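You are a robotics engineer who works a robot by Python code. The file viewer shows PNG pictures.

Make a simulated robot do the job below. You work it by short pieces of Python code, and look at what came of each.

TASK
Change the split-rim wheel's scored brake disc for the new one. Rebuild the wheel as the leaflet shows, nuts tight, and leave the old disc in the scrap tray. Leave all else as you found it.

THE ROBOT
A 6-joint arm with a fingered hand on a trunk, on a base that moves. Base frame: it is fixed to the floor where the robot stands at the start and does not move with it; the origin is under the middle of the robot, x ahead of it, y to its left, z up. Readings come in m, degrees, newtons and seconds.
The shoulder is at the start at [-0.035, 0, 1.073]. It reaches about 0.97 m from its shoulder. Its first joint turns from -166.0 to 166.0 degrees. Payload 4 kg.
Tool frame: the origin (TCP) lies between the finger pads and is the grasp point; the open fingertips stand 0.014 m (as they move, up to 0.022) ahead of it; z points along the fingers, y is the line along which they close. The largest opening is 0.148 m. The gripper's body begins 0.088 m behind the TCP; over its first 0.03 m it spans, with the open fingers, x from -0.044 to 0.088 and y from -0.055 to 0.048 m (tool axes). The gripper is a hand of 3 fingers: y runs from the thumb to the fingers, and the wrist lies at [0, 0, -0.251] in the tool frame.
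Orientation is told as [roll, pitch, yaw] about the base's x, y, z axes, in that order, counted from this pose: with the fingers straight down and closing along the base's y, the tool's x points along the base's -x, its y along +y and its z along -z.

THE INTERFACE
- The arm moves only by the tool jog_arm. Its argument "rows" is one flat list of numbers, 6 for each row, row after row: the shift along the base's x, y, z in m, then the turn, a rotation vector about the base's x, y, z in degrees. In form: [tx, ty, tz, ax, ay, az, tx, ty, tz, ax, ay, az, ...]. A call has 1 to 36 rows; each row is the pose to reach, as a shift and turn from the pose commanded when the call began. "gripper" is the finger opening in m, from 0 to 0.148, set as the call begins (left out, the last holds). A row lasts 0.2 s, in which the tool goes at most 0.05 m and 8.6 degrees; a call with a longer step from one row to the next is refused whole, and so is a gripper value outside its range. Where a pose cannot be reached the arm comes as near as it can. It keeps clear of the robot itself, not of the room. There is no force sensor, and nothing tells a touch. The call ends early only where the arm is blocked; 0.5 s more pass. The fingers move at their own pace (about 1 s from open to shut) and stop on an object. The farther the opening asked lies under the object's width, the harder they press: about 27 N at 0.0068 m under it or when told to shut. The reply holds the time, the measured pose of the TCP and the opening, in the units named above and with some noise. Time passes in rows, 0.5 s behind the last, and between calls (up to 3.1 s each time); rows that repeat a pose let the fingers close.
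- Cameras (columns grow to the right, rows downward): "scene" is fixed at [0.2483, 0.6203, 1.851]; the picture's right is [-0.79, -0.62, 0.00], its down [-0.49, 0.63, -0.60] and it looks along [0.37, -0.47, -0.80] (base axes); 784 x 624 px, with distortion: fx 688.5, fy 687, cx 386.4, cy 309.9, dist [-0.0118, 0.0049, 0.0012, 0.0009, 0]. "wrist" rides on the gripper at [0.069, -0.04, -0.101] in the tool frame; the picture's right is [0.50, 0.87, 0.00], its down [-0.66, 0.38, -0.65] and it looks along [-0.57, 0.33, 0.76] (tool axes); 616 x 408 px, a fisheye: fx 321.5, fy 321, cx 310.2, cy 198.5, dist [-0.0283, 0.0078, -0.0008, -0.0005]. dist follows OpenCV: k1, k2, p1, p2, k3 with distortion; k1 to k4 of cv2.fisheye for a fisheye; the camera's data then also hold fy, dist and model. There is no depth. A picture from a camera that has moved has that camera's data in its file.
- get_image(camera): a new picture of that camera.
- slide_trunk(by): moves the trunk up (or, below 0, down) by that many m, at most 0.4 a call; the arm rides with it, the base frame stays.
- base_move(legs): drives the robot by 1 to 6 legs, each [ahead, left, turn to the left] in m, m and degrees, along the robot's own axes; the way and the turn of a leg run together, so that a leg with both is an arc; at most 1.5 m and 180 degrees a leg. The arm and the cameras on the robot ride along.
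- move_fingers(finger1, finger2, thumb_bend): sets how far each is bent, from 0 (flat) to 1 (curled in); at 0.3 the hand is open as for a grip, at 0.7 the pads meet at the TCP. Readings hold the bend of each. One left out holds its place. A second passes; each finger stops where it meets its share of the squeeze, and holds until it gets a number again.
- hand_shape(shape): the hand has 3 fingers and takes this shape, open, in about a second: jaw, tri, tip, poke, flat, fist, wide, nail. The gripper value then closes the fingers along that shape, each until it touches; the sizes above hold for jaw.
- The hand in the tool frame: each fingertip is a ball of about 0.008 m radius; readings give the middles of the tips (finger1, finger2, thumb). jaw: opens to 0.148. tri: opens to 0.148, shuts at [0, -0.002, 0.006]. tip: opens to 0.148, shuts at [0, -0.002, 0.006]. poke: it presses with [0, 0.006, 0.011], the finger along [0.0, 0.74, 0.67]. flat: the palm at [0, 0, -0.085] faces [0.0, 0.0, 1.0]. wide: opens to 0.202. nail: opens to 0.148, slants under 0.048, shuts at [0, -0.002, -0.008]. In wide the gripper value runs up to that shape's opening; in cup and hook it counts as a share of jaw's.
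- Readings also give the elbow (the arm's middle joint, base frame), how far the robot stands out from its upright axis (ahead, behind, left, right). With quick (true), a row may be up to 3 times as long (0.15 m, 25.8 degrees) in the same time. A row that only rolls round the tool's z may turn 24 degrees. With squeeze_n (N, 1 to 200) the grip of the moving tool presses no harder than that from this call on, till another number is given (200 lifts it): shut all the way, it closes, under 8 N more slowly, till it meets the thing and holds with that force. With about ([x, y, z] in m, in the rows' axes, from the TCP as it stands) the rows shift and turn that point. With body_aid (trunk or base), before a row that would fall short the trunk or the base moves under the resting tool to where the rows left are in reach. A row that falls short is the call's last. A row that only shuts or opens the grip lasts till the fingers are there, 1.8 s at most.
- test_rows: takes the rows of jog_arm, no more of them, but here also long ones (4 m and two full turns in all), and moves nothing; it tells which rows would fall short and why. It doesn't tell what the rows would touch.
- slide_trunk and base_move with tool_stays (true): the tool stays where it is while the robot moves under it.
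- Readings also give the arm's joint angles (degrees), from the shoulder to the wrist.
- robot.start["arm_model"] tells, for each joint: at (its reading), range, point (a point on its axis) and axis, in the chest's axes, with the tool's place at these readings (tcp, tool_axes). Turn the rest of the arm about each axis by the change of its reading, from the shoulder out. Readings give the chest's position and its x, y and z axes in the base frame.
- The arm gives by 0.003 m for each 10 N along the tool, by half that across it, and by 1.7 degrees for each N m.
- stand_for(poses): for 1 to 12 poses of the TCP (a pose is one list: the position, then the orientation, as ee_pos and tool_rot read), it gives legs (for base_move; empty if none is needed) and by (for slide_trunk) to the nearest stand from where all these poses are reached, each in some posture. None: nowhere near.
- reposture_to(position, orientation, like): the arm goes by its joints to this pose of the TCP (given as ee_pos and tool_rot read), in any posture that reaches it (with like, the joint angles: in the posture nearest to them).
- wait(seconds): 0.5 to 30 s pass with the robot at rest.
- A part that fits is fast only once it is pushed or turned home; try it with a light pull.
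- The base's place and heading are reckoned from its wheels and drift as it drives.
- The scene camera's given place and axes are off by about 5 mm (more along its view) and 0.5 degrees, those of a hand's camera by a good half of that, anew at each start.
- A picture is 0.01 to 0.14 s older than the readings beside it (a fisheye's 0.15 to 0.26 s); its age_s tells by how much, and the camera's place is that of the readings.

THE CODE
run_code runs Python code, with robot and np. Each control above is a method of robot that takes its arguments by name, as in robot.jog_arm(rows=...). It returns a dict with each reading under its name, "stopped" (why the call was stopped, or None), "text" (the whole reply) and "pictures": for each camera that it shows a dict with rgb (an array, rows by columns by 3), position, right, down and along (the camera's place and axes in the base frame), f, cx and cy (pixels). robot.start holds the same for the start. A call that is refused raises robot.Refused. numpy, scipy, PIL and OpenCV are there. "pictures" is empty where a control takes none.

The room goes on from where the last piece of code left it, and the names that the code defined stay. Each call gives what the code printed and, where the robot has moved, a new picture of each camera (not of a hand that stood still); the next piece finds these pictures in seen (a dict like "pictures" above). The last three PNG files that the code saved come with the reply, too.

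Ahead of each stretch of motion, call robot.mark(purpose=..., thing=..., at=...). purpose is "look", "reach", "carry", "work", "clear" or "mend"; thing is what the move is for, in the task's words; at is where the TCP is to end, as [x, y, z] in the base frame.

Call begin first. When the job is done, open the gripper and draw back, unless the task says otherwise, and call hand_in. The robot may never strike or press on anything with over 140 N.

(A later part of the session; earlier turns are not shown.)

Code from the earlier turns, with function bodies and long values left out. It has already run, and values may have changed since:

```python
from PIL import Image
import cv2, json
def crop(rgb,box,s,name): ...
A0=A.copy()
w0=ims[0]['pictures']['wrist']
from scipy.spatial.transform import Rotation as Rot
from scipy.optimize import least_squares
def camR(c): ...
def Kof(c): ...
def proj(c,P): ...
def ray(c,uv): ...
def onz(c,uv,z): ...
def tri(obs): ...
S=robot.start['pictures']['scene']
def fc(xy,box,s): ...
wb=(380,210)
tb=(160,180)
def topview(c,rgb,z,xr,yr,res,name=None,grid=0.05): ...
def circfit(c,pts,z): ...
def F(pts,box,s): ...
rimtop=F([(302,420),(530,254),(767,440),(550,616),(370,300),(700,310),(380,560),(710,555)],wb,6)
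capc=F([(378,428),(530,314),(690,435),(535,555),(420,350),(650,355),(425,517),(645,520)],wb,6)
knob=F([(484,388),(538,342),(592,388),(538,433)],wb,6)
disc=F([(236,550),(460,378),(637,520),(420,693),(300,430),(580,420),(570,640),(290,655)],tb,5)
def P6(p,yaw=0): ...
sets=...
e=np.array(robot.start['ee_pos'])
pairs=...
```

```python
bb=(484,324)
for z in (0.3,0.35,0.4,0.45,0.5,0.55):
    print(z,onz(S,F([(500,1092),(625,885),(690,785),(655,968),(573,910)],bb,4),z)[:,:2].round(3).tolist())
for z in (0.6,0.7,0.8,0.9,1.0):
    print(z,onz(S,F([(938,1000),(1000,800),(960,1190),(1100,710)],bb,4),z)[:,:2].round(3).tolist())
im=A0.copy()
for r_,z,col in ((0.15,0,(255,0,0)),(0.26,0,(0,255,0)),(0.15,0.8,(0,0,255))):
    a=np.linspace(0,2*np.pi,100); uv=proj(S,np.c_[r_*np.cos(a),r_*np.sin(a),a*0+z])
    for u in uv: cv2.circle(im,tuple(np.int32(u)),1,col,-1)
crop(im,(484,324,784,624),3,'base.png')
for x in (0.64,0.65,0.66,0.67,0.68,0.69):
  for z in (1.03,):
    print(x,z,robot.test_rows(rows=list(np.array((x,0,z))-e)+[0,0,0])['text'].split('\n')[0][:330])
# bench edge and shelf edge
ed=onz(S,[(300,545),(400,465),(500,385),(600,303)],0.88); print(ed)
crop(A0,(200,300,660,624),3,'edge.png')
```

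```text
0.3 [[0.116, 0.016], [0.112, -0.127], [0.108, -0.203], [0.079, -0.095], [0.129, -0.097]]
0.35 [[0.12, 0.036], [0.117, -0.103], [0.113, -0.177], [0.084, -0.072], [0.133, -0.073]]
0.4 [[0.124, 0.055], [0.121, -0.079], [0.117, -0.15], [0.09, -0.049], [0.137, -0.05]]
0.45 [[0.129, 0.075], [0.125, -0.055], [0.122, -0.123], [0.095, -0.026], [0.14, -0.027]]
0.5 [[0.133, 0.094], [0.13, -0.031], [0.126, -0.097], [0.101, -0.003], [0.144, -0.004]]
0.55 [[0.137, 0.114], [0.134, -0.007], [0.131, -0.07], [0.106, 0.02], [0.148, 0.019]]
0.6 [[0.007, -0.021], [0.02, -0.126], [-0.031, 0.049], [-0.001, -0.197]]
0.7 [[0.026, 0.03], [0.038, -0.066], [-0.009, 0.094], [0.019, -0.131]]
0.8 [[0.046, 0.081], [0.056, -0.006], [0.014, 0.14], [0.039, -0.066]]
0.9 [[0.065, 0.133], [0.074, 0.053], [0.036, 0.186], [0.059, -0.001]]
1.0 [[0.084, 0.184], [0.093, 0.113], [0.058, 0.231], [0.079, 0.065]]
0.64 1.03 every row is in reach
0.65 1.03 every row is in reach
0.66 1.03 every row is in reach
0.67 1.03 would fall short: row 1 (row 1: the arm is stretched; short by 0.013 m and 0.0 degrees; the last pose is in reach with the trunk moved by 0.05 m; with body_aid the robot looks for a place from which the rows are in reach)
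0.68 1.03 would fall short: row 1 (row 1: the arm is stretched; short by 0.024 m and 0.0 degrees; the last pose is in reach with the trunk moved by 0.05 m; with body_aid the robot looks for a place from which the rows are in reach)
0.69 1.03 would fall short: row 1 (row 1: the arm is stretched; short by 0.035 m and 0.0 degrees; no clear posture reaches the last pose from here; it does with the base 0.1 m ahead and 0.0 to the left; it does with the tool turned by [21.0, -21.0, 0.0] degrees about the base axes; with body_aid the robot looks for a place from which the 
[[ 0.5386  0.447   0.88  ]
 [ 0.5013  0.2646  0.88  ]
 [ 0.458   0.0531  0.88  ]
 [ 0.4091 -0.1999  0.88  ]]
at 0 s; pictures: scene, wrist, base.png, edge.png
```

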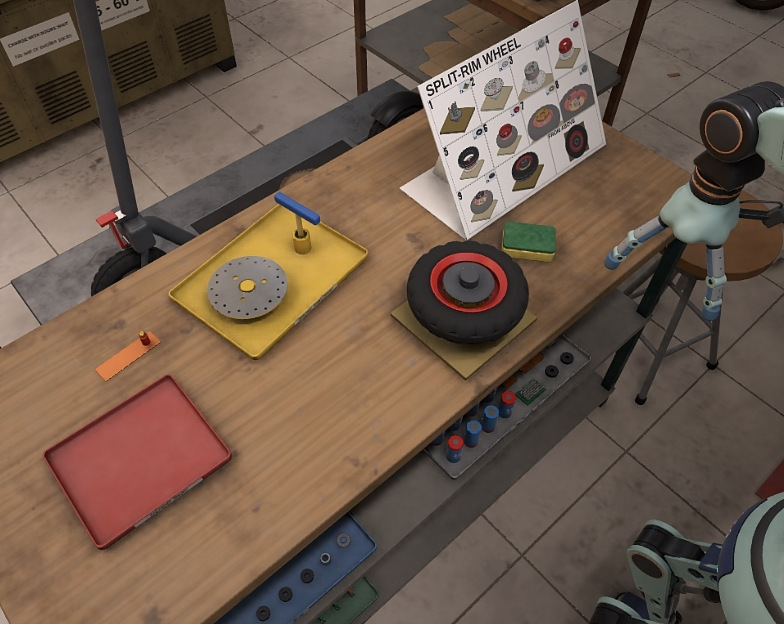

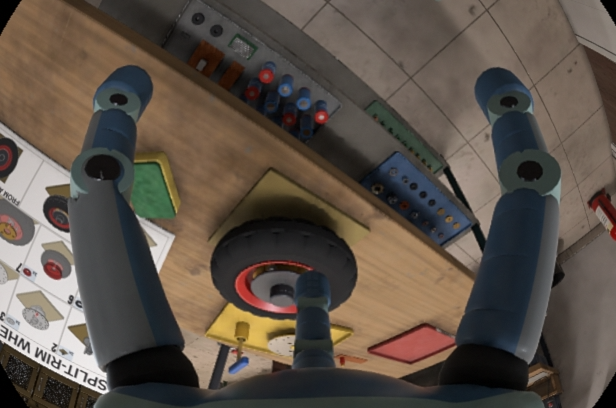

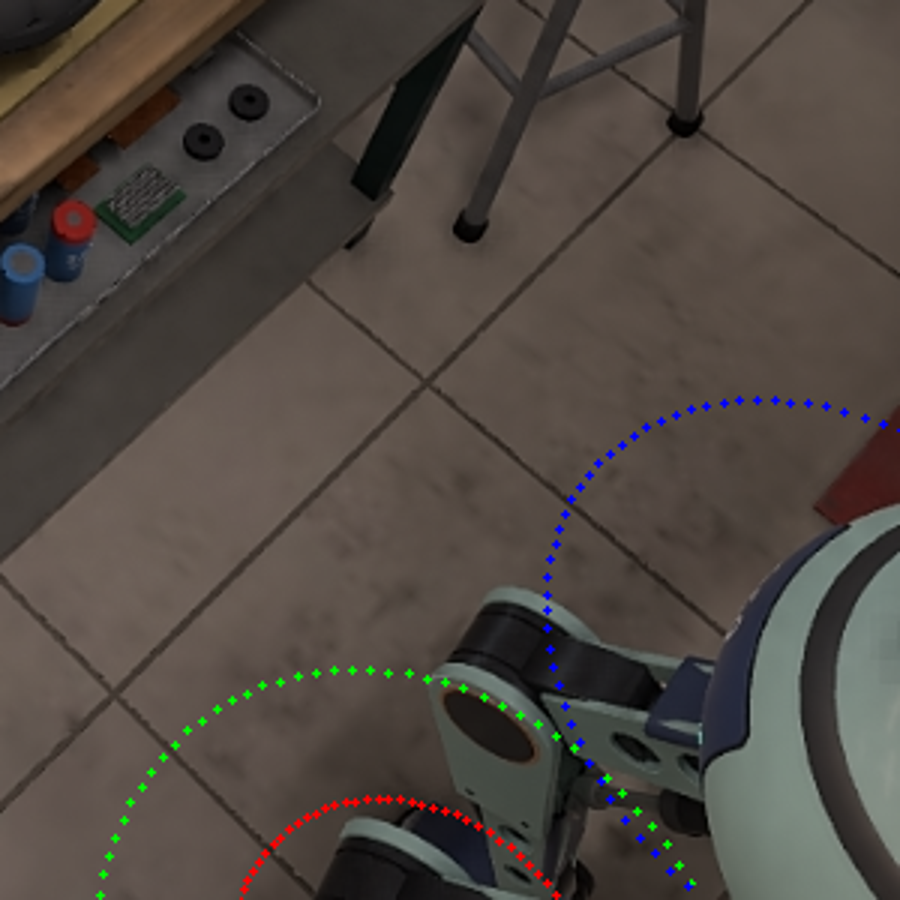

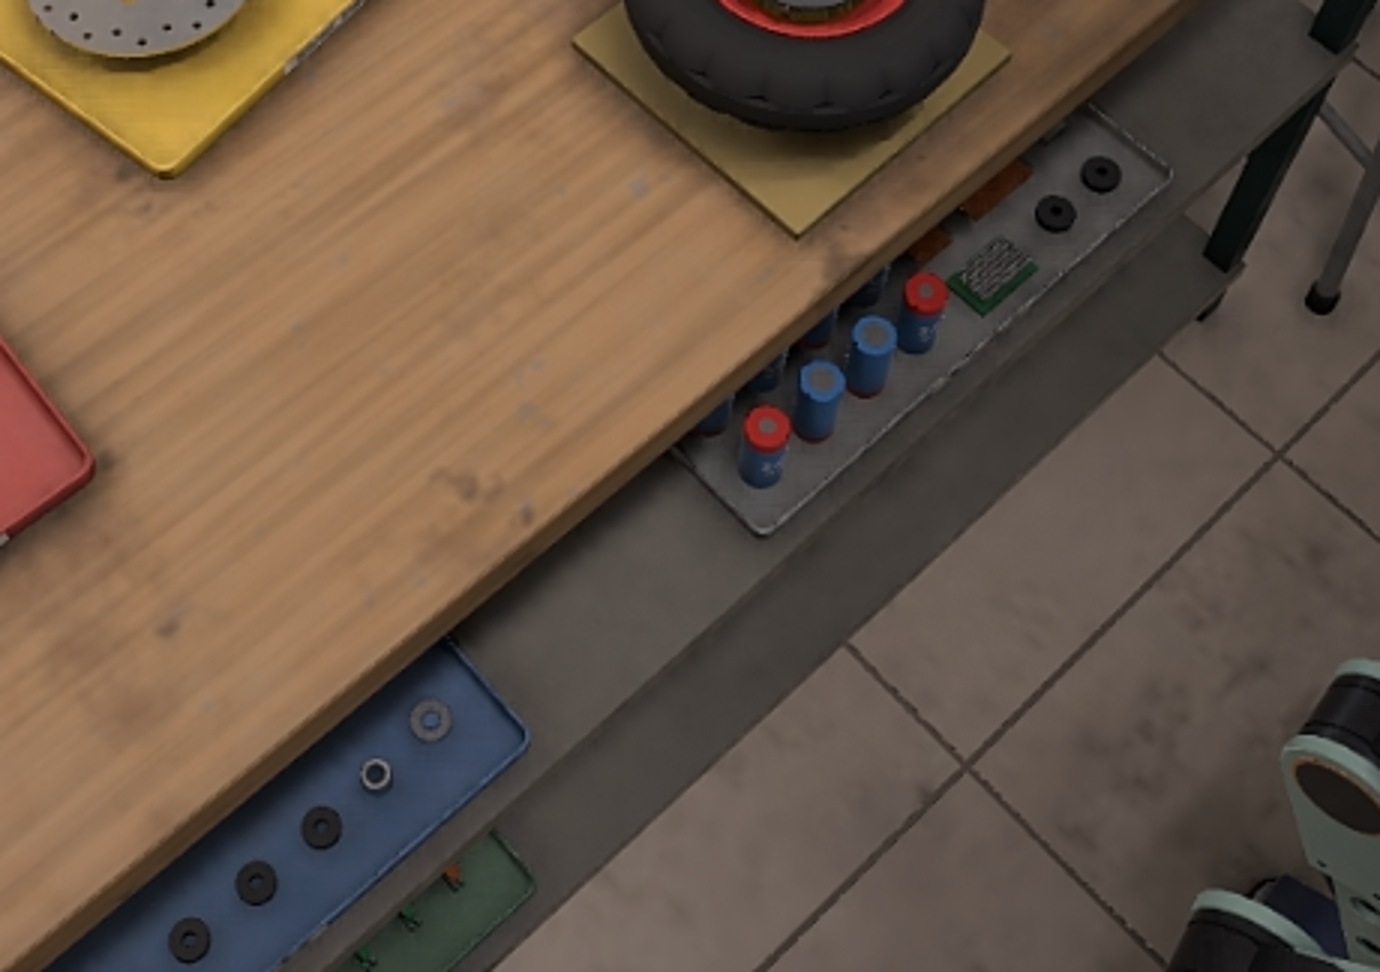

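```python
robot.mark(purpose='reach',thing='hub cap of the wheel',at=[0.585,0.01,1.16])
r=robot.slide_trunk(by=0.05); print(r['text'])
r=robot.base_move(legs=[[0.262,0.206,-9.5]]); print(r['text'])
```

```text
time_s: 1.2
ee_pos: [0.3226, -0.1211, 1.1595]
tool_rot: [0.1, -0.1, 0.0]
gripper_width: 0.1482
shape: jaw
bend: [0.3, 0.3, 0.3]
fingertips: [[0.0715, 0.0405, 0.006], [-0.0714, 0.0413, 0.006], [0.0, -0.0821, 0.0061]]
joint angles: [21.6, -7.9, 0.0, 112.4, 3.0, 68.3, -112.5]
elbow: [0.0116, 0.0053, 1.4992]
trunk travel left (down, up): [-0.275, 0.042]
robot x, y, heading: [0.002, -0.0014, -0.1]
stands out: [0.406, 0.278, 0.343, 0.26]
chest position: [-0.0548, -0.0006, 1.1301]
chest axes: [[0.9914, 0.0, -0.1312], [0.0, 1.0, 0.0], [0.1312, 0.0, 0.9914]]
time_s: 7.9
ee_pos: [0.5311, -0.0094, 1.1591]
tool_rot: [0.0, 0.0, -7.7]
gripper_width: 0.1482
shape: jaw
bend: [0.3, 0.3, 0.3]
fingertips: [[0.0715, 0.0405, 0.006], [-0.0714, 0.0413, 0.006], [0.0, -0.0821, 0.0061]]
joint angles: [21.6, -7.9, 0.0, 112.2, 3.0, 68.7, -112.5]
elbow: [0.2383, 0.1576, 1.5003]
trunk travel left (down, up): [-0.275, 0.041]
robot x, y, heading: [0.227, 0.1565, -7.6]
stands out: [0.406, 0.278, 0.343, 0.26]
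chest position: [0.1726, 0.1601, 1.1295]
chest axes: [[0.9824, -0.1324, -0.1318], [0.1336, 0.991, 0.0], [0.1306, -0.0176, 0.9913]]
stopped in leg 1: the robot was blocked (the scanner: something stands in the base's way); the commanded pose is now the measured one
at 8 s; pictures: scene, wrist
```

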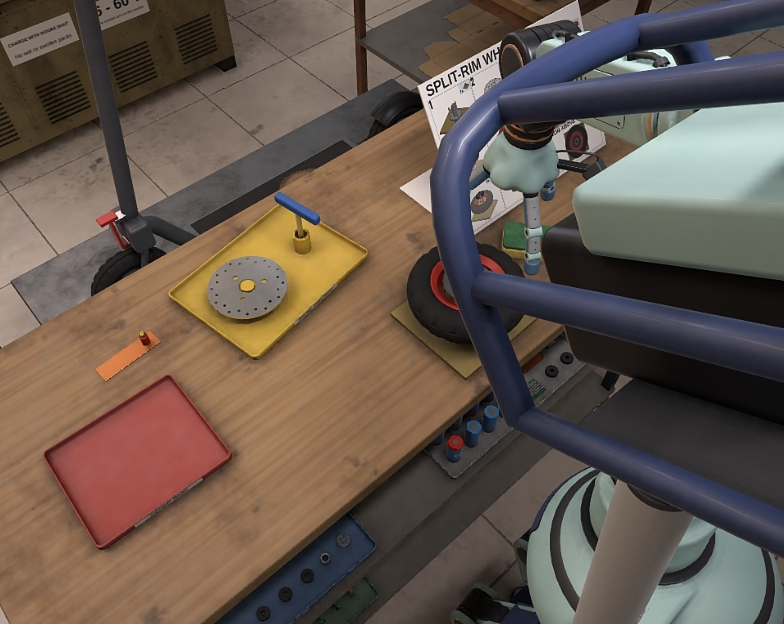

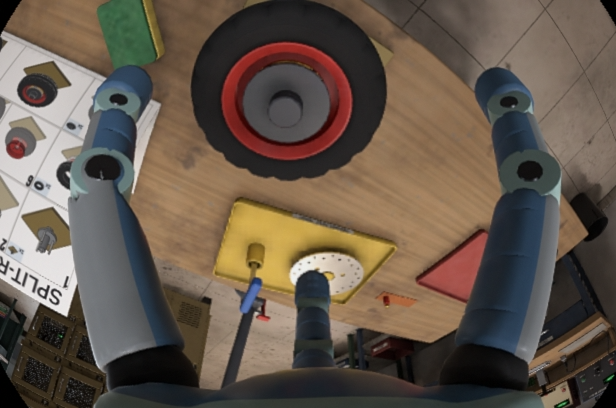

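```python
VIEWS={}
def snap(cam,n=6):
    ims=[robot.get_image(camera=cam)['pictures'][cam] for i in range(n)]
    c={k:v for k,v in ims[-1].items() if k!='rgb'}
    for k in ('position','right','down','along'): c[k]=np.mean([i[k] for i in ims],0)
    c['rgb']=np.clip(np.mean([i['rgb'].astype(float) for i in ims],0)+.5,0,255).astype(np.uint8)
    return c
VIEWS['pre']=snap('wrist')
robot.mark(purpose='reach',thing='hub cap of the wheel',at=[0.531,-0.009,1.159])
r=robot.base_move(legs=[[0,0,90]],tool_stays=True); print(r['text'])
```

```text
time_s: 20.9
ee_pos: [0.5295, -0.0095, 1.1595]
tool_rot: [0.2, 0.0, -7.6]
gripper_width: 0.1482
shape: jaw
bend: [0.3, 0.3, 0.3]
fingertips: [[0.0715, 0.0405, 0.006], [-0.0714, 0.0413, 0.006], [0.0, -0.0821, 0.0061]]
joint angles: [112.6, -2.8, 0.0, 117.0, 7.7, 69.2, -115.8]
elbow: [0.2461, 0.1682, 1.4973]
trunk travel left (down, up): [-0.275, 0.041]
robot x, y, heading: [0.2282, 0.1526, 82.4]
stands out: [0.26, 0.278, 0.343, 0.405]
chest position: [0.2183, 0.1005, 1.1312]
chest axes: [[0.1347, 0.9821, -0.1318], [-0.9907, 0.1358, -0.0001], [0.0179, 0.1306, 0.9913]]
at 21 s; pictures: scene, wrist
```

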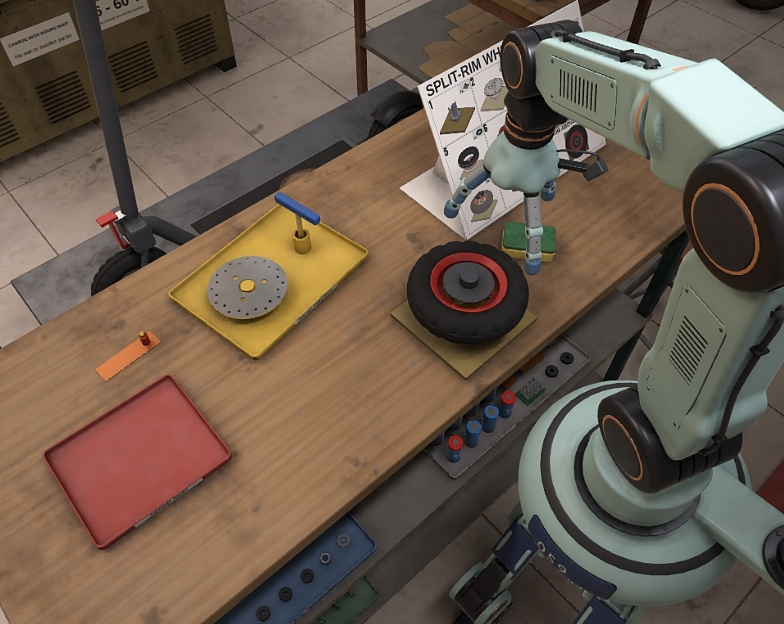

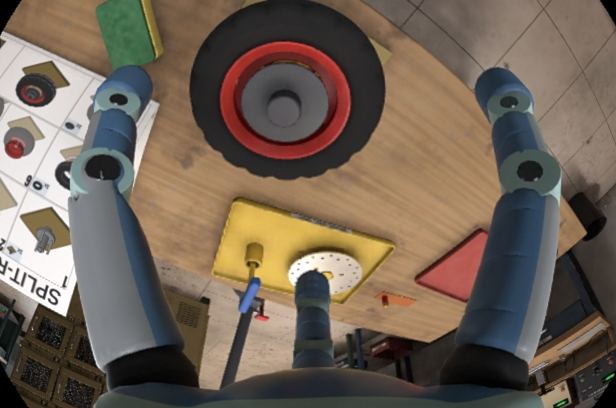

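```python
e=np.array(r['ee_pos'])
for p in [(0.908,0.034,0.98),(0.908,0.034,1.05),(0.915,0.17,0.90),(0.915,0.17,0.98),(0.80,0.49,0.9),(0.58,-0.02,0.91),(0.58,0.25,0.9)]:
    t=robot.test_rows(rows=list(np.array(p)-e)+[0,0,0]); print(p,t['text'].split('\n')[0][:200])
print(robot.test_rows(rows=[0]*6))
ims=[robot.get_image(camera='wrist') for i in range(5)]
print([i['pictures']['wrist']['position'] for i in ims], ims[0]['text'])
V=snap('wrist',10); VIEWS['v0']=V
crop(V['rgb'],(170,0,410,200),6,'w.png')
crop(V['rgb'],(200,185,420,325),6,'w2.png')
crop(V['rgb'],(0,20,170,320),4,'w3.png')
```

```text
(0.908, 0.034, 0.98) every row is in reach
(0.908, 0.034, 1.05) every row is in reach
(0.915, 0.17, 0.9) every row is in reach
(0.915, 0.17, 0.98) every row is in reach
(0.8, 0.49, 0.9) every row is in reach
(0.58, -0.02, 0.91) every row is in reach
(0.58, 0.25, 0.9) every row is in reach
{'stopped': None, 'text': 'every row is in reach\nfingertips at the last pose, as now bent (base frame): [[0.465, 0.04, 1.154], [0.605, 0.021, 1.154], [0.519, -0.091, 1.153]]', 'every row is in reach': '', 'fingertips at the last pose, as now bent (base frame)': [[0.465, 0.04, 1.154], [0.605, 0.021, 1.154], [0.519, -0.091, 1.153]], 'pictures': {}}
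[array([ 0.458 , -0.0412,  1.2599]), array([ 0.458 , -0.0412,  1.2599]), array([ 0.458 , -0.0412,  1.2599]), array([ 0.458 , -0.0412,  1.2599]), array([ 0.458 , -0.0412,  1.2599])] taken
at 21 s; pictures: scene, wrist, w.png, w2.png, w3.png
```

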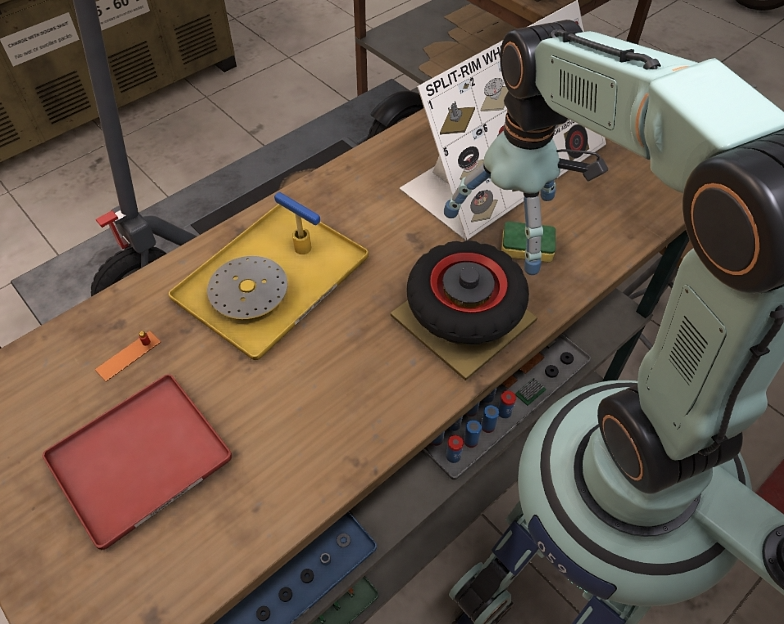

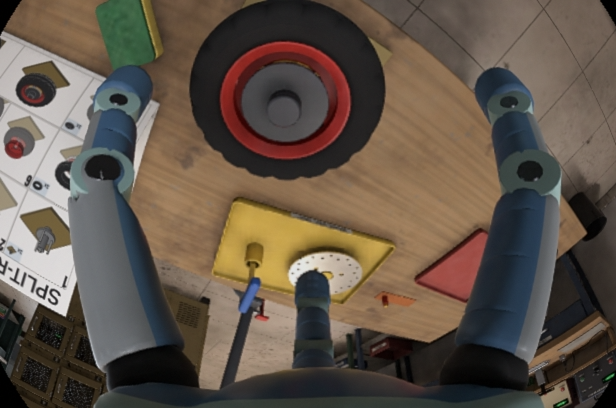

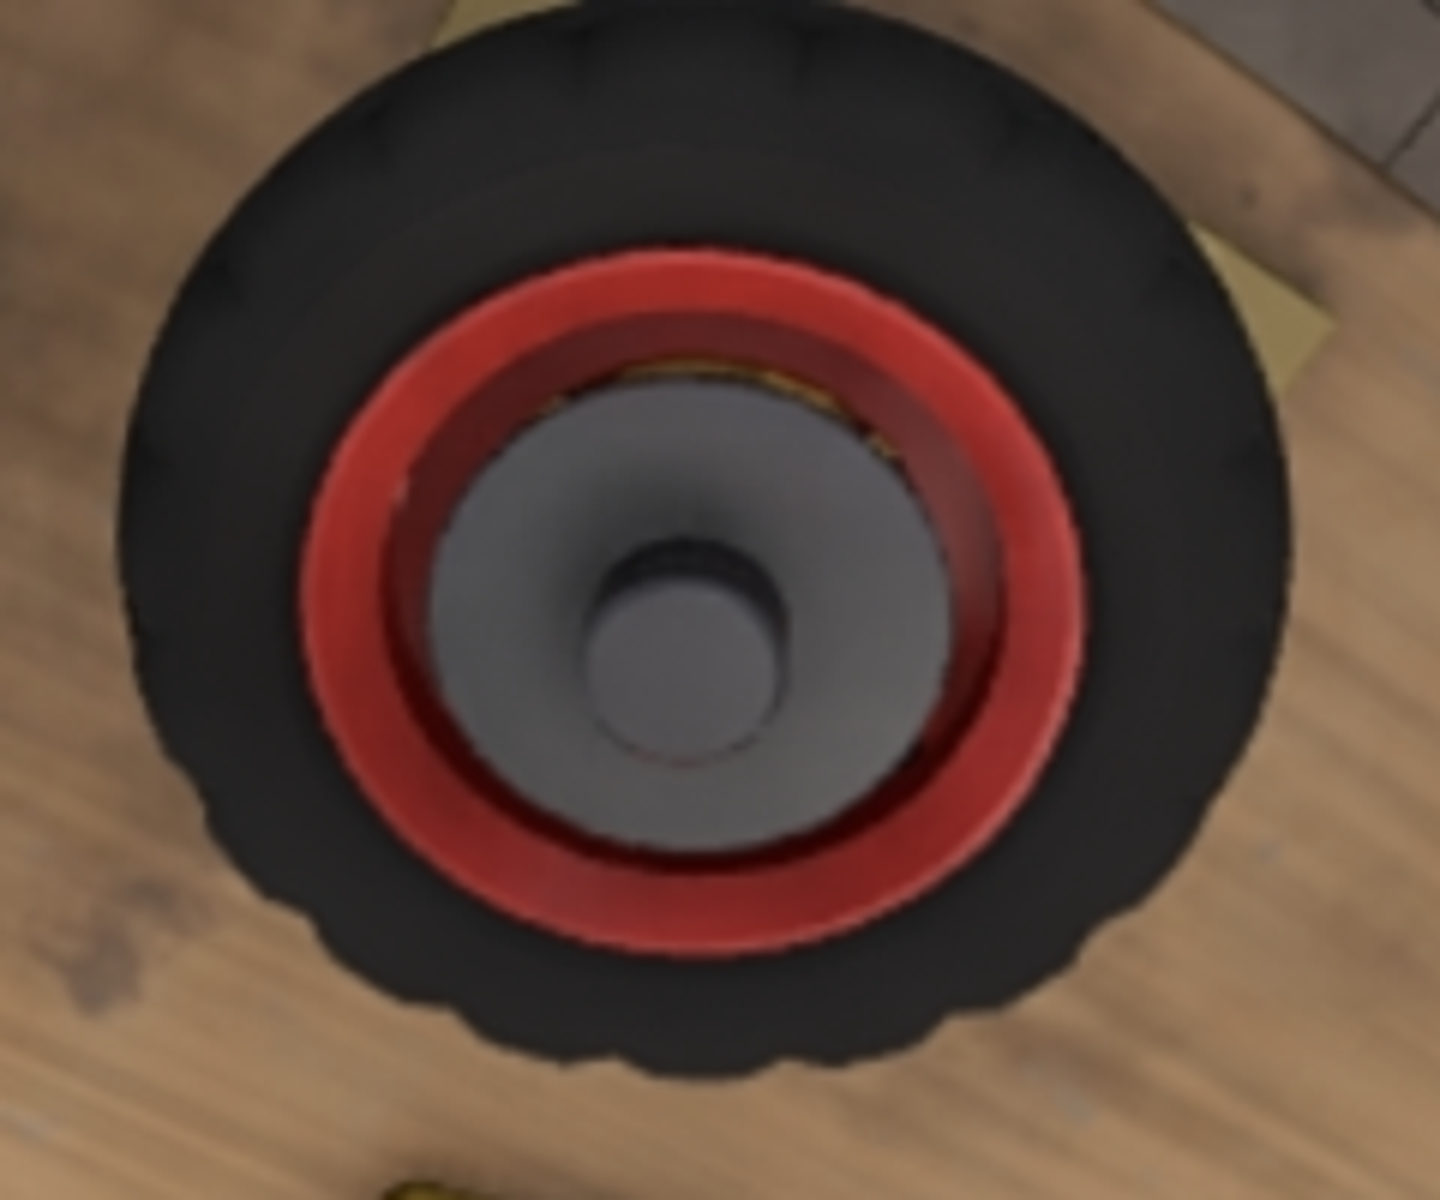

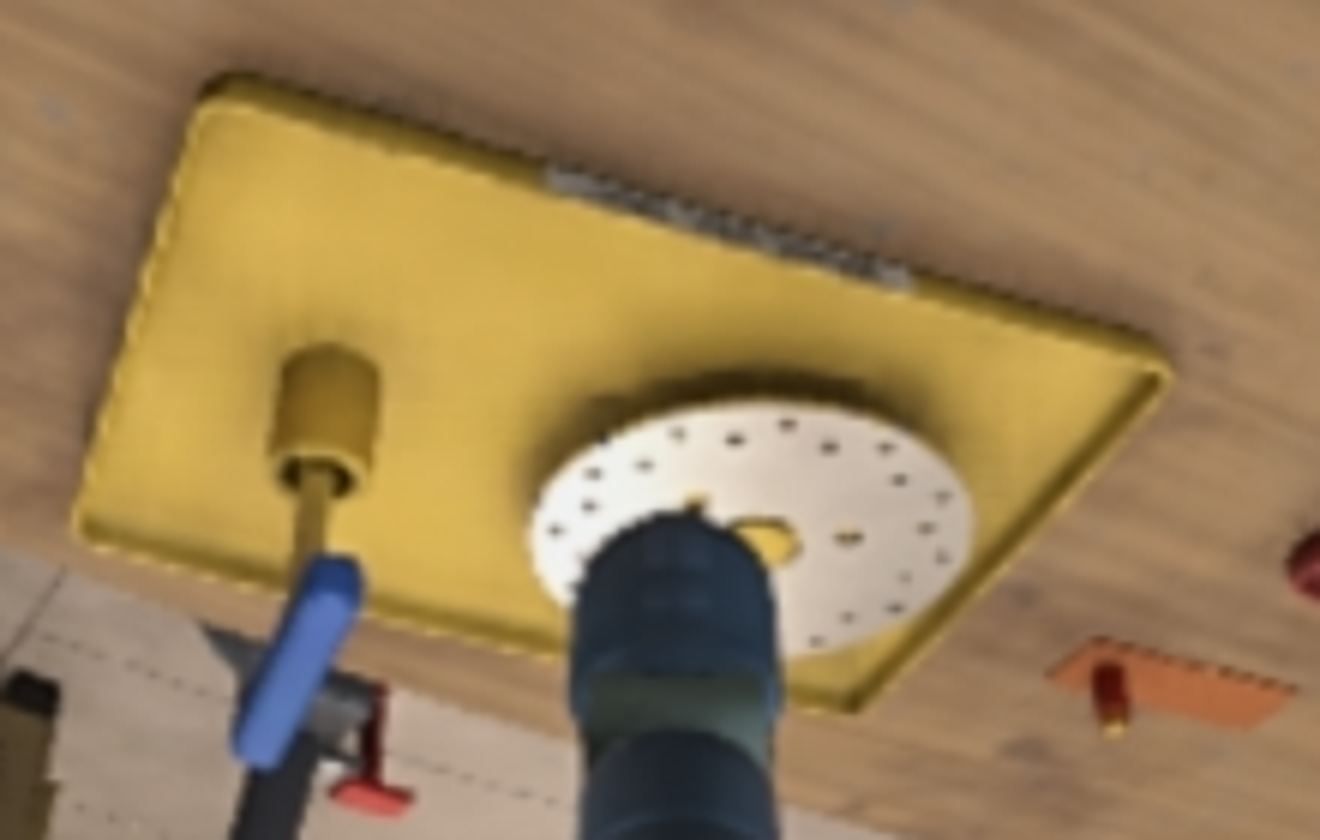

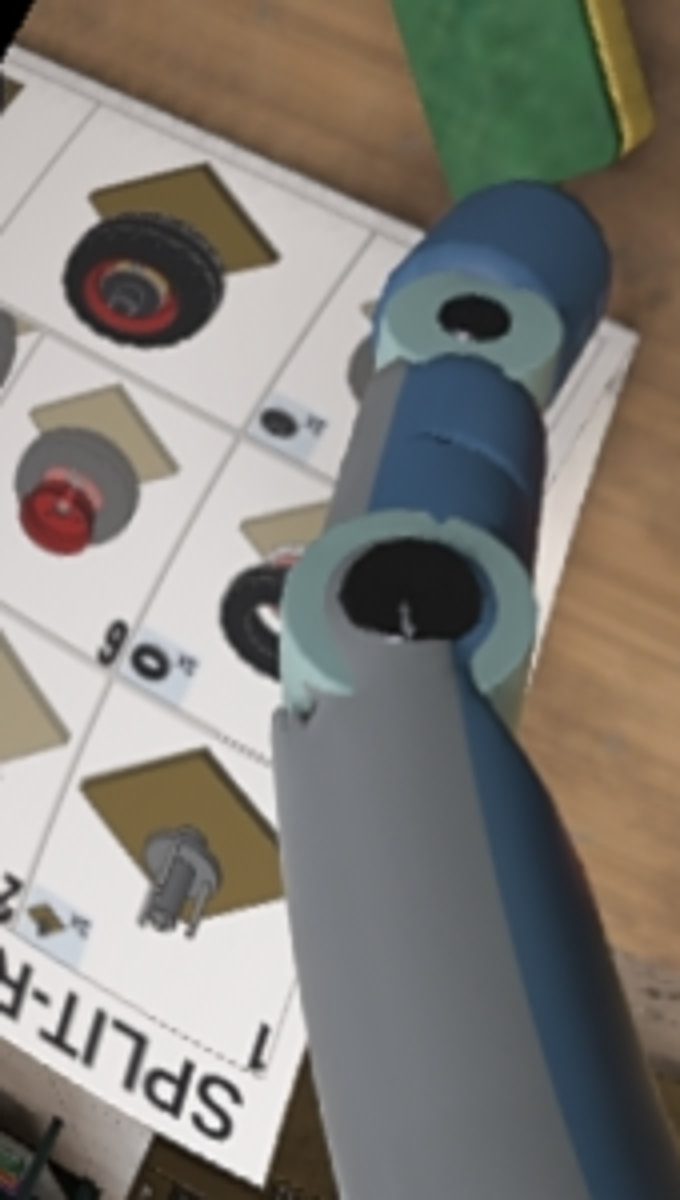

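```python
from scipy.ndimage import map_coordinates, gaussian_filter
R0=np.diag([-1.,1,-1])
def Rtool(rpy): return Rot.from_euler('xyz',rpy,degrees=True).as_matrix()@R0
def circ(cn,rad,a=None,n=90,nrm=None):
    if a is None: a=np.linspace(0,2*np.pi,n,endpoint=False)
    P=np.c_[rad*np.cos(a),rad*np.sin(a),0*a]
    if nrm is not None: P=P@nrm.T
    return P+np.array(cn)
def edges(c,cn,rad,chan=None,sign=0,w=3,arc=None,n=120,thr=3,nrm=None):
    """subpixel edge points near the projected circle; sign=+1: brighter outside"""
    im=c['rgb'].astype(float)
    g=im.mean(2) if chan is None else im@np.array(chan,float)
    a=np.linspace(0,2*np.pi,n,endpoint=False) if arc is None else np.concatenate([np.radians(np.arange(p,q,360/n)) for p,q in arc])
    u=proj(c,circ(cn,rad,a,nrm=nrm)); t=proj(c,circ(cn,rad,a+1e-3,nrm=nrm))-u; t/=np.linalg.norm(t,axis=1)[:,None]
    nn=np.c_[t[:,1],-t[:,0]]; o=proj(c,circ(cn,rad*1.01,a,nrm=nrm))-u; nn*=np.sign((nn*o).sum(1))[:,None]
    s=np.arange(-w-1,w+1.01,0.2); out=[]
    for ui,ni,ti in zip(u,nn,t):
        if not(3<ui[0]<im.shape[1]-4 and 3<ui[1]<im.shape[0]-4): continue
        pr=0
        for k in (-0.7,0,0.7):
            q=ui+k*ti+s[:,None]*ni; pr=pr+map_coordinates(g,[q[:,1],q[:,0]],order=1,mode='nearest')/3
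        d=gaussian_filter(pr,3,order=1,mode='nearest')*5
        d=np.abs(d) if sign==0 else d*sign
        j=np.argmax(d[5:-5])+5
        if d[j]<thr or j in(5,len(s)-6): continue
        den=d[j-1]-2*d[j]+d[j+1]; off=0.5*(d[j-1]-d[j+1])/den if den<0 else 0
        out.append(ui+(s[j]+off*0.2)*ni)
    return np.array(out).reshape(-1,2)
def fit2(c,pts,z,rad=None):
    P=onz(c,pts,z)[:,:2]
    Am=np.c_[2*P,np.ones(len(P))]; s=np.linalg.lstsq(Am,(P**2).sum(1),rcond=None)[0]
    x0=[s[0],s[1],np.sqrt(s[2]+s[0]**2+s[1]**2)]
    f=lambda x: np.linalg.norm(P-x[:2],axis=1)-(x[2] if rad is None else rad)
    q=least_squares(f,x0,loss='cauchy',f_scale=0.0002); x=q.x
    if rad is not None: x[2]=rad
    return x,np.median(np.abs(q.fun)),len(P)
def track(c,cn,rad,its=(4,2,1.5),fix=False,**k):
    cn=np.array(cn,float); r0=rad
    for w in its:
        pts=edges(c,cn,rad,w=w,**k); x,md,n=fit2(c,pts,cn[2],r0 if fix else None); cn[:2]=x[:2]; rad=x[2]
    return pts,cn,rad,md,n
def show(c,box,s,name,circles=(),pts=(),P3=(),gain=1,gamma=1):
    im=c['rgb'].astype(float)/255
    im=(np.clip(im*gain,0,1)**gamma*255).astype(np.uint8)
    box=tuple(int(b) for b in box)
    im=Image.fromarray(im).crop(box); im=np.array(im.resize((int(im.width*s),int(im.height*s)),Image.BICUBIC))
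    T=lambda u:(np.atleast_2d(u)-box[:2]+.5)*s-.5
    for cn,rad in circles:
        for u in T(proj(c,circ(cn,rad,n=48))): cv2.circle(im,tuple(np.int32(np.round(u))),1,(0,255,255),-1)
    for p_ in pts:
        for u in T(p_): cv2.circle(im,tuple(np.int32(np.round(u))),1,(0,255,0),-1)
    for P in P3:
        for u in T(proj(c,P)): cv2.drawMarker(im,tuple(np.int32(np.round(u))),(255,0,255),0,9,1)
    Image.fromarray(im).save(name)
V=VIEWS['v0']; S0=dict(S); S0['rgb']=A0
RG=(1,-1,0)
wbx=(170,0)
for z in (0.975,0.985,0.995):
    x,_,_=fit2(V,F([(300,590),(690,246),(1086,600),(700,956)],wbx,6),z)
    pv,cn,rad,md,n=track(V,[x[0],x[1],z],x[2],chan=(1,0,0),sign=-1); print('rim W',cn,rad,md,n)
    x,_,_=fit2(S0,rimtop,z)
    ps,cn,rad,md,n=track(S0,[x[0],x[1],z],x[2],chan=(1,0,0),sign=-1); print('rim S',cn,rad,md,n)
    print(' cap',fit2(V,F([(428,620),(690,378),(952,620),(690,852)],wbx,6),z)[0],' knob',fit2(V,F([(585,670),(685,578),(782,670),(685,767)],wbx,6),z+0.015)[0],
      'well',fit2(V,F([(382,590),(690,310),(1005,590),(700,875)],wbx,6),z-0.007)[0],'tyre',fit2(V,F([(118,540),(700,0),(1295,560),(700,1080),(290,900),(1130,905)],wbx,6),z-0.025)[0])
```

```text
rim W [ 0.5842 -0.0147  0.975 ] 0.06351043506700696 8.478516375054479e-05 120
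rim S [ 0.5853 -0.0273  0.975 ] 0.06325623762555453 0.00013028290938883746 120
 cap [ 0.5839 -0.0147  0.0424]  knob [ 0.5861 -0.0136  0.0153] well [ 0.5838 -0.0148  0.0514] tyre [ 0.588  -0.0134  0.1041]
rim W [ 0.5798 -0.0156  0.985 ] 0.06128126388943648 8.181920296433665e-05 120
rim S [ 0.5815 -0.0199  0.985 ] 0.0625340648365307 0.00012884312957798377 120
 cap [ 0.5795 -0.0156  0.0409]  knob [ 0.5813 -0.0146  0.0148] well [ 0.5795 -0.0157  0.0497] tyre [ 0.5838 -0.0143  0.1007]
rim W [ 0.5754 -0.0165  0.995 ] 0.05905209059178339 7.885111591527522e-05 120
rim S [ 0.5776 -0.0125  0.995 ] 0.06181189449065751 0.00012740137464343007 120
 cap [ 0.5751 -0.0166  0.0394]  knob [ 0.5766 -0.0156  0.0142] well [ 0.5752 -0.0166  0.0479] tyre [ 0.5796 -0.0152  0.0974]
at 21 s; pictures: none, as the robot has not moved
```

```python
TK='fingertips at the last pose, as now bent (base frame)'
def get_cmd(tips):
    acc=[]
    for k in range(10):
        d=np.full(3,(k-4.5)*1e-4)
        acc.append(np.array(robot.test_rows(rows=list(d)+[0,0,0])[TK])-d)
    Wp=np.mean(acc,0); T=np.array(tips)
    Rr,_=Rot.align_vectors(Wp-Wp.mean(0),T-T.mean(0)); Rm=Rr.as_matrix()
    return Wp.mean(0)-Rm@T.mean(0),Rm
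def rpy_of(Rm): return Rot.from_matrix(Rm@R0.T).as_euler('xyz',degrees=True)
p_,R_=get_cmd(r['fingertips']); print(p_,rpy_of(R_))
class St: pass
C=St(); C.p=p_; C.rpy=rpy_of(R_); C.r=r; C.log=[]
def status(r):
    ep=np.array(r['ee_pos']); er=np.array(r['tool_rot']); dr=(er-C.rpy+180)%360-180
    print('t %.1f cmd'%r['time_s'],C.p.round(4),C.rpy.round(1),'| err mm',((ep-C.p)*1e3).round(1),'deg',dr.round(1),'| w',r['gripper_width'],'bend',r['bend'],'j7',r['joint angles'][6],'| stopped:',r['stopped'])
def send(poses,**kw):
    """poses: list of (pos, rpy) absolute; yaw is continuous"""
    rows=[]; Rs=Rtool(C.rpy)
    for p,o in poses:
        dy=o[2]-C.rpy[2]
        if np.allclose(o[:2],0,atol=1e-9) and np.allclose(C.rpy[:2],0,atol=1e-9): rv=np.array([0,0,dy])
        else:
            rv=Rot.from_matrix(Rtool(o)@Rs.T).as_rotvec(degrees=True)
            if abs(dy)>170 and np.linalg.norm(rv)>1e-6 and np.sign(rv[2])!=np.sign(dy): rv=rv*(1-360/np.linalg.norm(rv))
        rows+=list(map(float,np.array(p)-C.p))+list(map(float,rv))
    r=robot.jog_arm(rows=rows,**kw); C.r=r
    C.p=np.array(poses[-1][0],float); C.rpy=np.array(poses[-1][1],float)
    status(r); C.log.append((C.p.copy(),C.rpy.copy(),r['ee_pos'],r['tool_rot'],r['joint angles']))
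    if r['stopped'] or 'short' in r['text'] or 'commanded' in r['text']:
        print(r['text']); y0=C.rpy[2]; C.p=np.array(r['ee_pos']); C.rpy=np.array(r['tool_rot'],float); C.rpy[2]+=360*np.round((y0-C.rpy[2])/360)
        raise RuntimeError('stopped')
    return r
def path(wps,v=0.04,w=8.0,blend=0.0,ramp=2,vend=None):
    """wps: (x,y,z,yaw[,roll,pitch]) waypoints -> rows; corners rounded by blend; eased at both ends"""
    Q=[np.r_[C.p,C.rpy[2],C.rpy[:2]]]+[np.r_[q,np.zeros(6-len(q))].astype(float) for q in wps]
    pts=[Q[0]]
    for i in range(1,len(Q)):
        a,b=Q[i-1],Q[i]
        if i<len(Q)-1 and blend>0:
            c=Q[i+1]; la=np.linalg.norm(b[:3]-a[:3]); lc=np.linalg.norm(c[:3]-b[:3]); bl=min(blend,la/2,lc/2)
            if bl>1e-4:
                p0=b+(a-b)*bl/la; p2=b+(c-b)*bl/lc
                pts+=[(1-t)**2*p0+2*t*(1-t)*b+t*t*p2 for t in np.linspace(0,1,12)]; continue
        pts.append(b)
    pts=np.array(pts); d=np.diff(pts,axis=0)
    cost=np.maximum(np.linalg.norm(d[:,:3],axis=1)/v,np.linalg.norm(d[:,3:],axis=1)/w); s=np.r_[0,np.cumsum(cost)]
    L=s[-1]
    if L<1e-9: return [(Q[-1][:3],np.r_[Q[-1][4:],Q[-1][3]])]
    n=1
    while True:
        k=np.arange(n); wt=np.minimum(1,np.minimum((k+1)/(ramp+.0),(n-k)/(ramp+.0))) if ramp else np.ones(n)
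        if wt.sum()>=L-1e-9: break
        n+=1
    ss=np.cumsum(wt)/wt.sum()*L
    out=np.array([np.interp(ss,s,pts[:,j]) for j in range(6)]).T; out[-1]=Q[-1]
    return [(o[:3],np.r_[o[4:],o[3]]) for o in out]
def go(wps,v=0.04,w=8.0,blend=0.03,ramp=2,hold=0,**kw):
    ps=path(wps,v,w,blend,ramp); ps+= [ps[-1]]*hold
    while ps:
        r=send(ps[:36],**kw); ps=ps[36:]
    return r
def grip(g,n=1,**kw): return send([(C.p,C.rpy)]*n,gripper=g,**kw)
robot.mark(purpose='reach',thing='hub cap of the wheel',at=[0.583,-0.015,0.985])
r=go([(0.583,-0.015,1.045,-95)],gripper=0.055)
VIEWS['v1']=snap('wrist')
```

```text
[ 0.5297 -0.01    1.1598] [ 0.2092  0.1215 -7.7472]
t 23.8 cmd [ 0.583 -0.015  1.045] [  0.   0. -95.] | err mm [-1.5 -0.8  0. ] deg [-0.1  0.   0.1] | w 0.0557 bend [0.55, 0.55, 0.55] j7 -26.0 | stopped: None
at 24 s; pictures: scene, wrist
```

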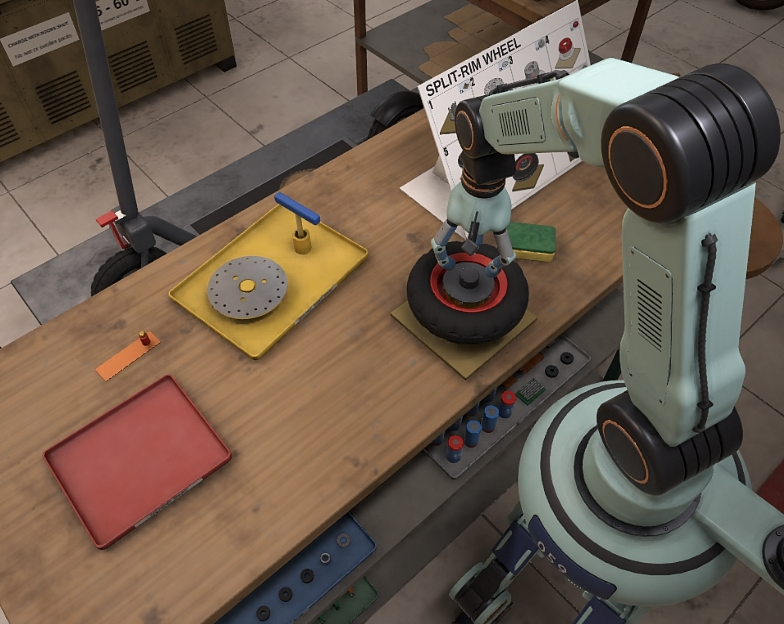

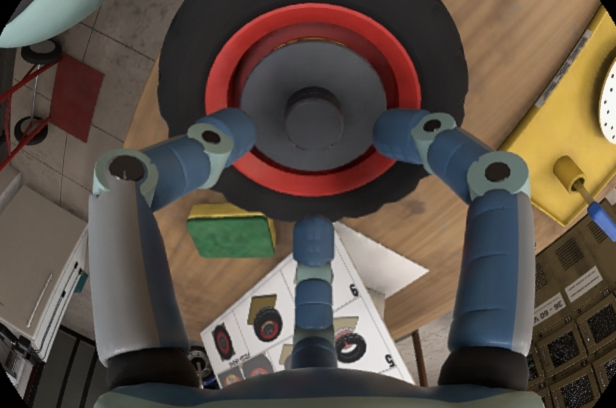

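```python
V0=VIEWS['v0'];V1=VIEWS['v1']
for z in (0.972,0.977,0.982):
    for c,arc in ((V0,None),(V1,None)):
        pv,cn,rad,md,n=track(c,[0.583,-0.015,z],0.063,its=(7,3,1.5),chan=(1,0,0),sign=-1,thr=8); print('rim',cn,round(rad,5),round(md,5),n)
for z in (0.988,0.993,0.998):
    print(fit2(V0,F([(585,670),(685,578),(782,670),(685,767)],wbx,6),z)[0])
show(V1,(190,0,440,230),5,'w.png',circles=[((0.583,-0.015,0.977),0.063),((0.583,-0.015,0.993),0.015),((0.583,-0.015,0.977),0.042)],P3=[C.r['ee_pos']],gamma=0.7)
print(V1['position'],C.r['ee_pos'],C.r['fingertips'])
```

```text
rim [ 0.5856 -0.0144  0.972 ] 0.06418 9e-05 120
rim [ 0.5857 -0.017   0.972 ] 0.06555 0.0001 95
rim [ 0.5833 -0.0149  0.977 ] 0.06306 8e-05 120
rim [ 0.5847 -0.0149  0.977 ] 0.06366 0.0001 95
rim [ 0.5811 -0.0153  0.982 ] 0.06195 8e-05 120
rim [ 0.5837 -0.0127  0.982 ] 0.06178 0.0001 95
[ 0.587  -0.0134  0.0154]
[ 0.5847 -0.0139  0.0151]
[ 0.5823 -0.0144  0.0149]
[0.5501 0.0573 1.1458] [0.5815, -0.0158, 1.045] [[0.0303, 0.0178, 0.0051], [-0.0301, 0.0182, 0.0061], [0.0004, -0.0363, 0.0054]]
at 24 s; pictures: w.png
```

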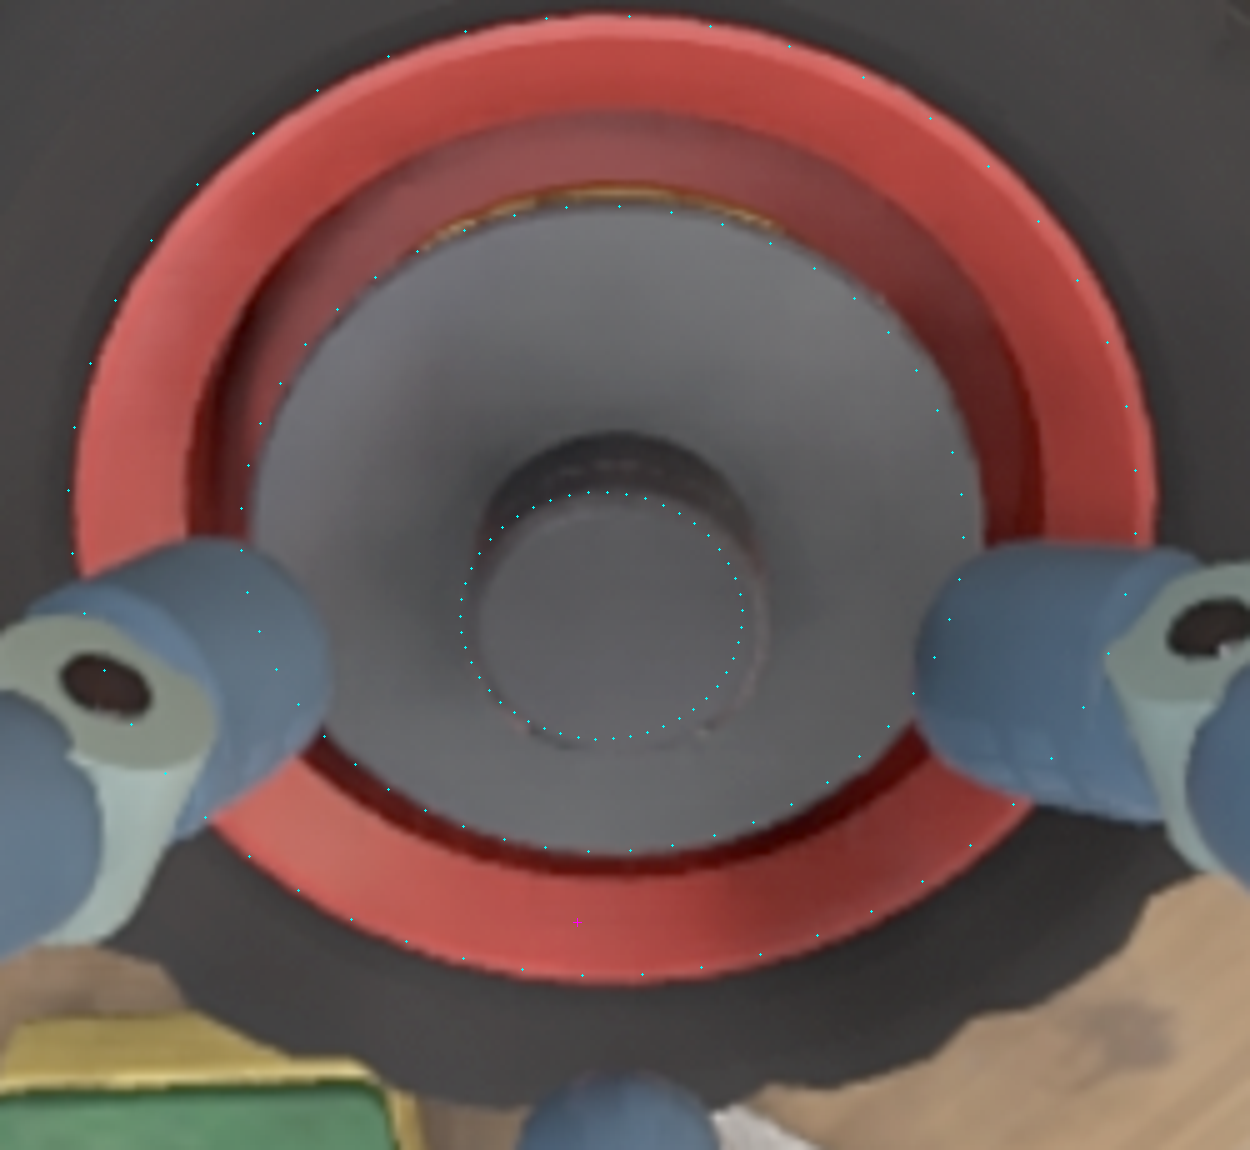

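```python
# nominal camera mount from the start reading
st=robot.start; Rt=Rtool(st['tool_rot']); c=st['pictures']['wrist']
print(Rt.T@(c['position']-np.array(st['ee_pos'])), camR(c)@Rt)
for i in range(3):
    g=robot.get_image(camera='wrist'); print(g['pictures']['wrist']['position'],g['pictures']['wrist']['age_s'])
print(seen['wrist']['position'],V1['position'], C.r['pictures'].keys(), C.r['pictures']['wrist']['position'] if 'wrist' in C.r['pictures'] else '')
print(C.r['text'])
V1b=snap('wrist'); print(np.abs(V1b['rgb'].astype(float)-V1['rgb']).mean())
```

```text
[ 0.0692 -0.0389 -0.1025] [[ 0.5     0.866   0.0026]
 [-0.6549  0.3801 -0.6532]
 [-0.5667  0.3249  0.7572]]
[0.5501 0.0573 1.1458] 0.243
[0.5501 0.0573 1.1458] 0.243
[0.5501 0.0573 1.1458] 0.243
[0.5501 0.0573 1.1458] [0.5501 0.0573 1.1458] dict_keys([]) 
time_s: 23.8
ee_pos: [0.5815, -0.0158, 1.045]
tool_rot: [-0.1, 0.0, -94.9]
gripper_width: 0.0557
shape: jaw
bend: [0.55, 0.55, 0.55]
fingertips: [[0.0303, 0.0178, 0.0051], [-0.0301, 0.0182, 0.0061], [0.0004, -0.0363, 0.0054]]
joint angles: [107.1, 11.5, 0.0, 120.5, 9.3, 50.7, -26.0]
elbow: [0.3283, 0.1291, 1.4851]
joints allow a turn about the tool's z of: [200.0, -140.0]
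trunk travel left (down, up): [-0.275, 0.041]
robot x, y, heading: [0.2282, 0.1526, 82.4]
stands out: [0.26, 0.278, 0.343, 0.434]
chest position: [0.2184, 0.1005, 1.1312]
chest axes: [[0.1346, 0.9821, -0.1318], [-0.9907, 0.1358, 0.0001], [0.0179, 0.1306, 0.9913]]
0.7082908921144215
at 24 s; pictures: none, as the robot has not moved
```

```python
tl=np.radians(40.75); cs,sn=np.cos(np.radians(30)),0.5
MR=np.array([[sn,cs,0],[-np.cos(tl)*cs,np.cos(tl)*sn,-np.sin(tl)],[-np.sin(tl)*cs,np.sin(tl)*sn,np.cos(tl)]]); MP=np.array([0.0693,-0.04,-0.101])
def hand_of(c):
    c=c.get('raw',c); Rm=camR(c).T@MR; return np.array(c['position'])-Rm@MP,Rm
for k in VIEWS:
    p_,R_=hand_of(VIEWS[k]); print(k,p_,rpy_of(R_))
p_,R_=hand_of(w0); print(p_,rpy_of(R_))
def toolcam(c):
    d=dict(c); p_,R_=hand_of(c); M=camR(c)@R_; d['position']=R_.T@(np.array(c['position'])-p_); d['right'],d['down'],d['along']=M; return d
def tipshow(c,tips,name,box=(60,40,560,320),s=3):
    t=toolcam(c); cir=[]
    im=Image.fromarray((255*(c['rgb']/255)**0.7).astype(np.uint8)).crop(box); im=np.array(im.resize((im.width*s,im.height*s),Image.BICUBIC))
    for T in tips:
        d=np.array(T)-t['position']; D=np.linalg.norm(d); d/=D; a=np.cross(d,[0,0,1]); a/=np.linalg.norm(a); b=np.cross(d,a)
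        an=np.linspace(0,2*np.pi,40); P=np.array(T)+0.008*(np.cos(an)[:,None]*a+np.sin(an)[:,None]*b)
        for u in (proj(t,np.r_[P,[T]])-box[:2]+.5)*s-.5: cv2.circle(im,tuple(np.int32(np.round(u))),1,(0,255,255),-1)
    Image.fromarray(im).save(name)
tipshow(V0,[[0.071,0.041,0.006],[-0.071,0.041,0.006],[0,-0.082,0.006]],'w.png')
tipshow(V1,C.r['fingertips'],'w2.png')
```

```text
pre [ 0.5321 -0.009   1.16  ] [ 0.0723 -0.0638 -7.6874]
v0 [ 0.532  -0.0101  1.1591] [ 0.3096  0.0356 -7.5785]
v1 [ 0.5837 -0.0155  1.0449] [ -0.1067  -0.1839 -95.0139]
[ 0.3246 -0.1206  1.1094] [-0.0139 -0.0027  0.0003]
at 24 s; pictures: w.png, w2.png
```

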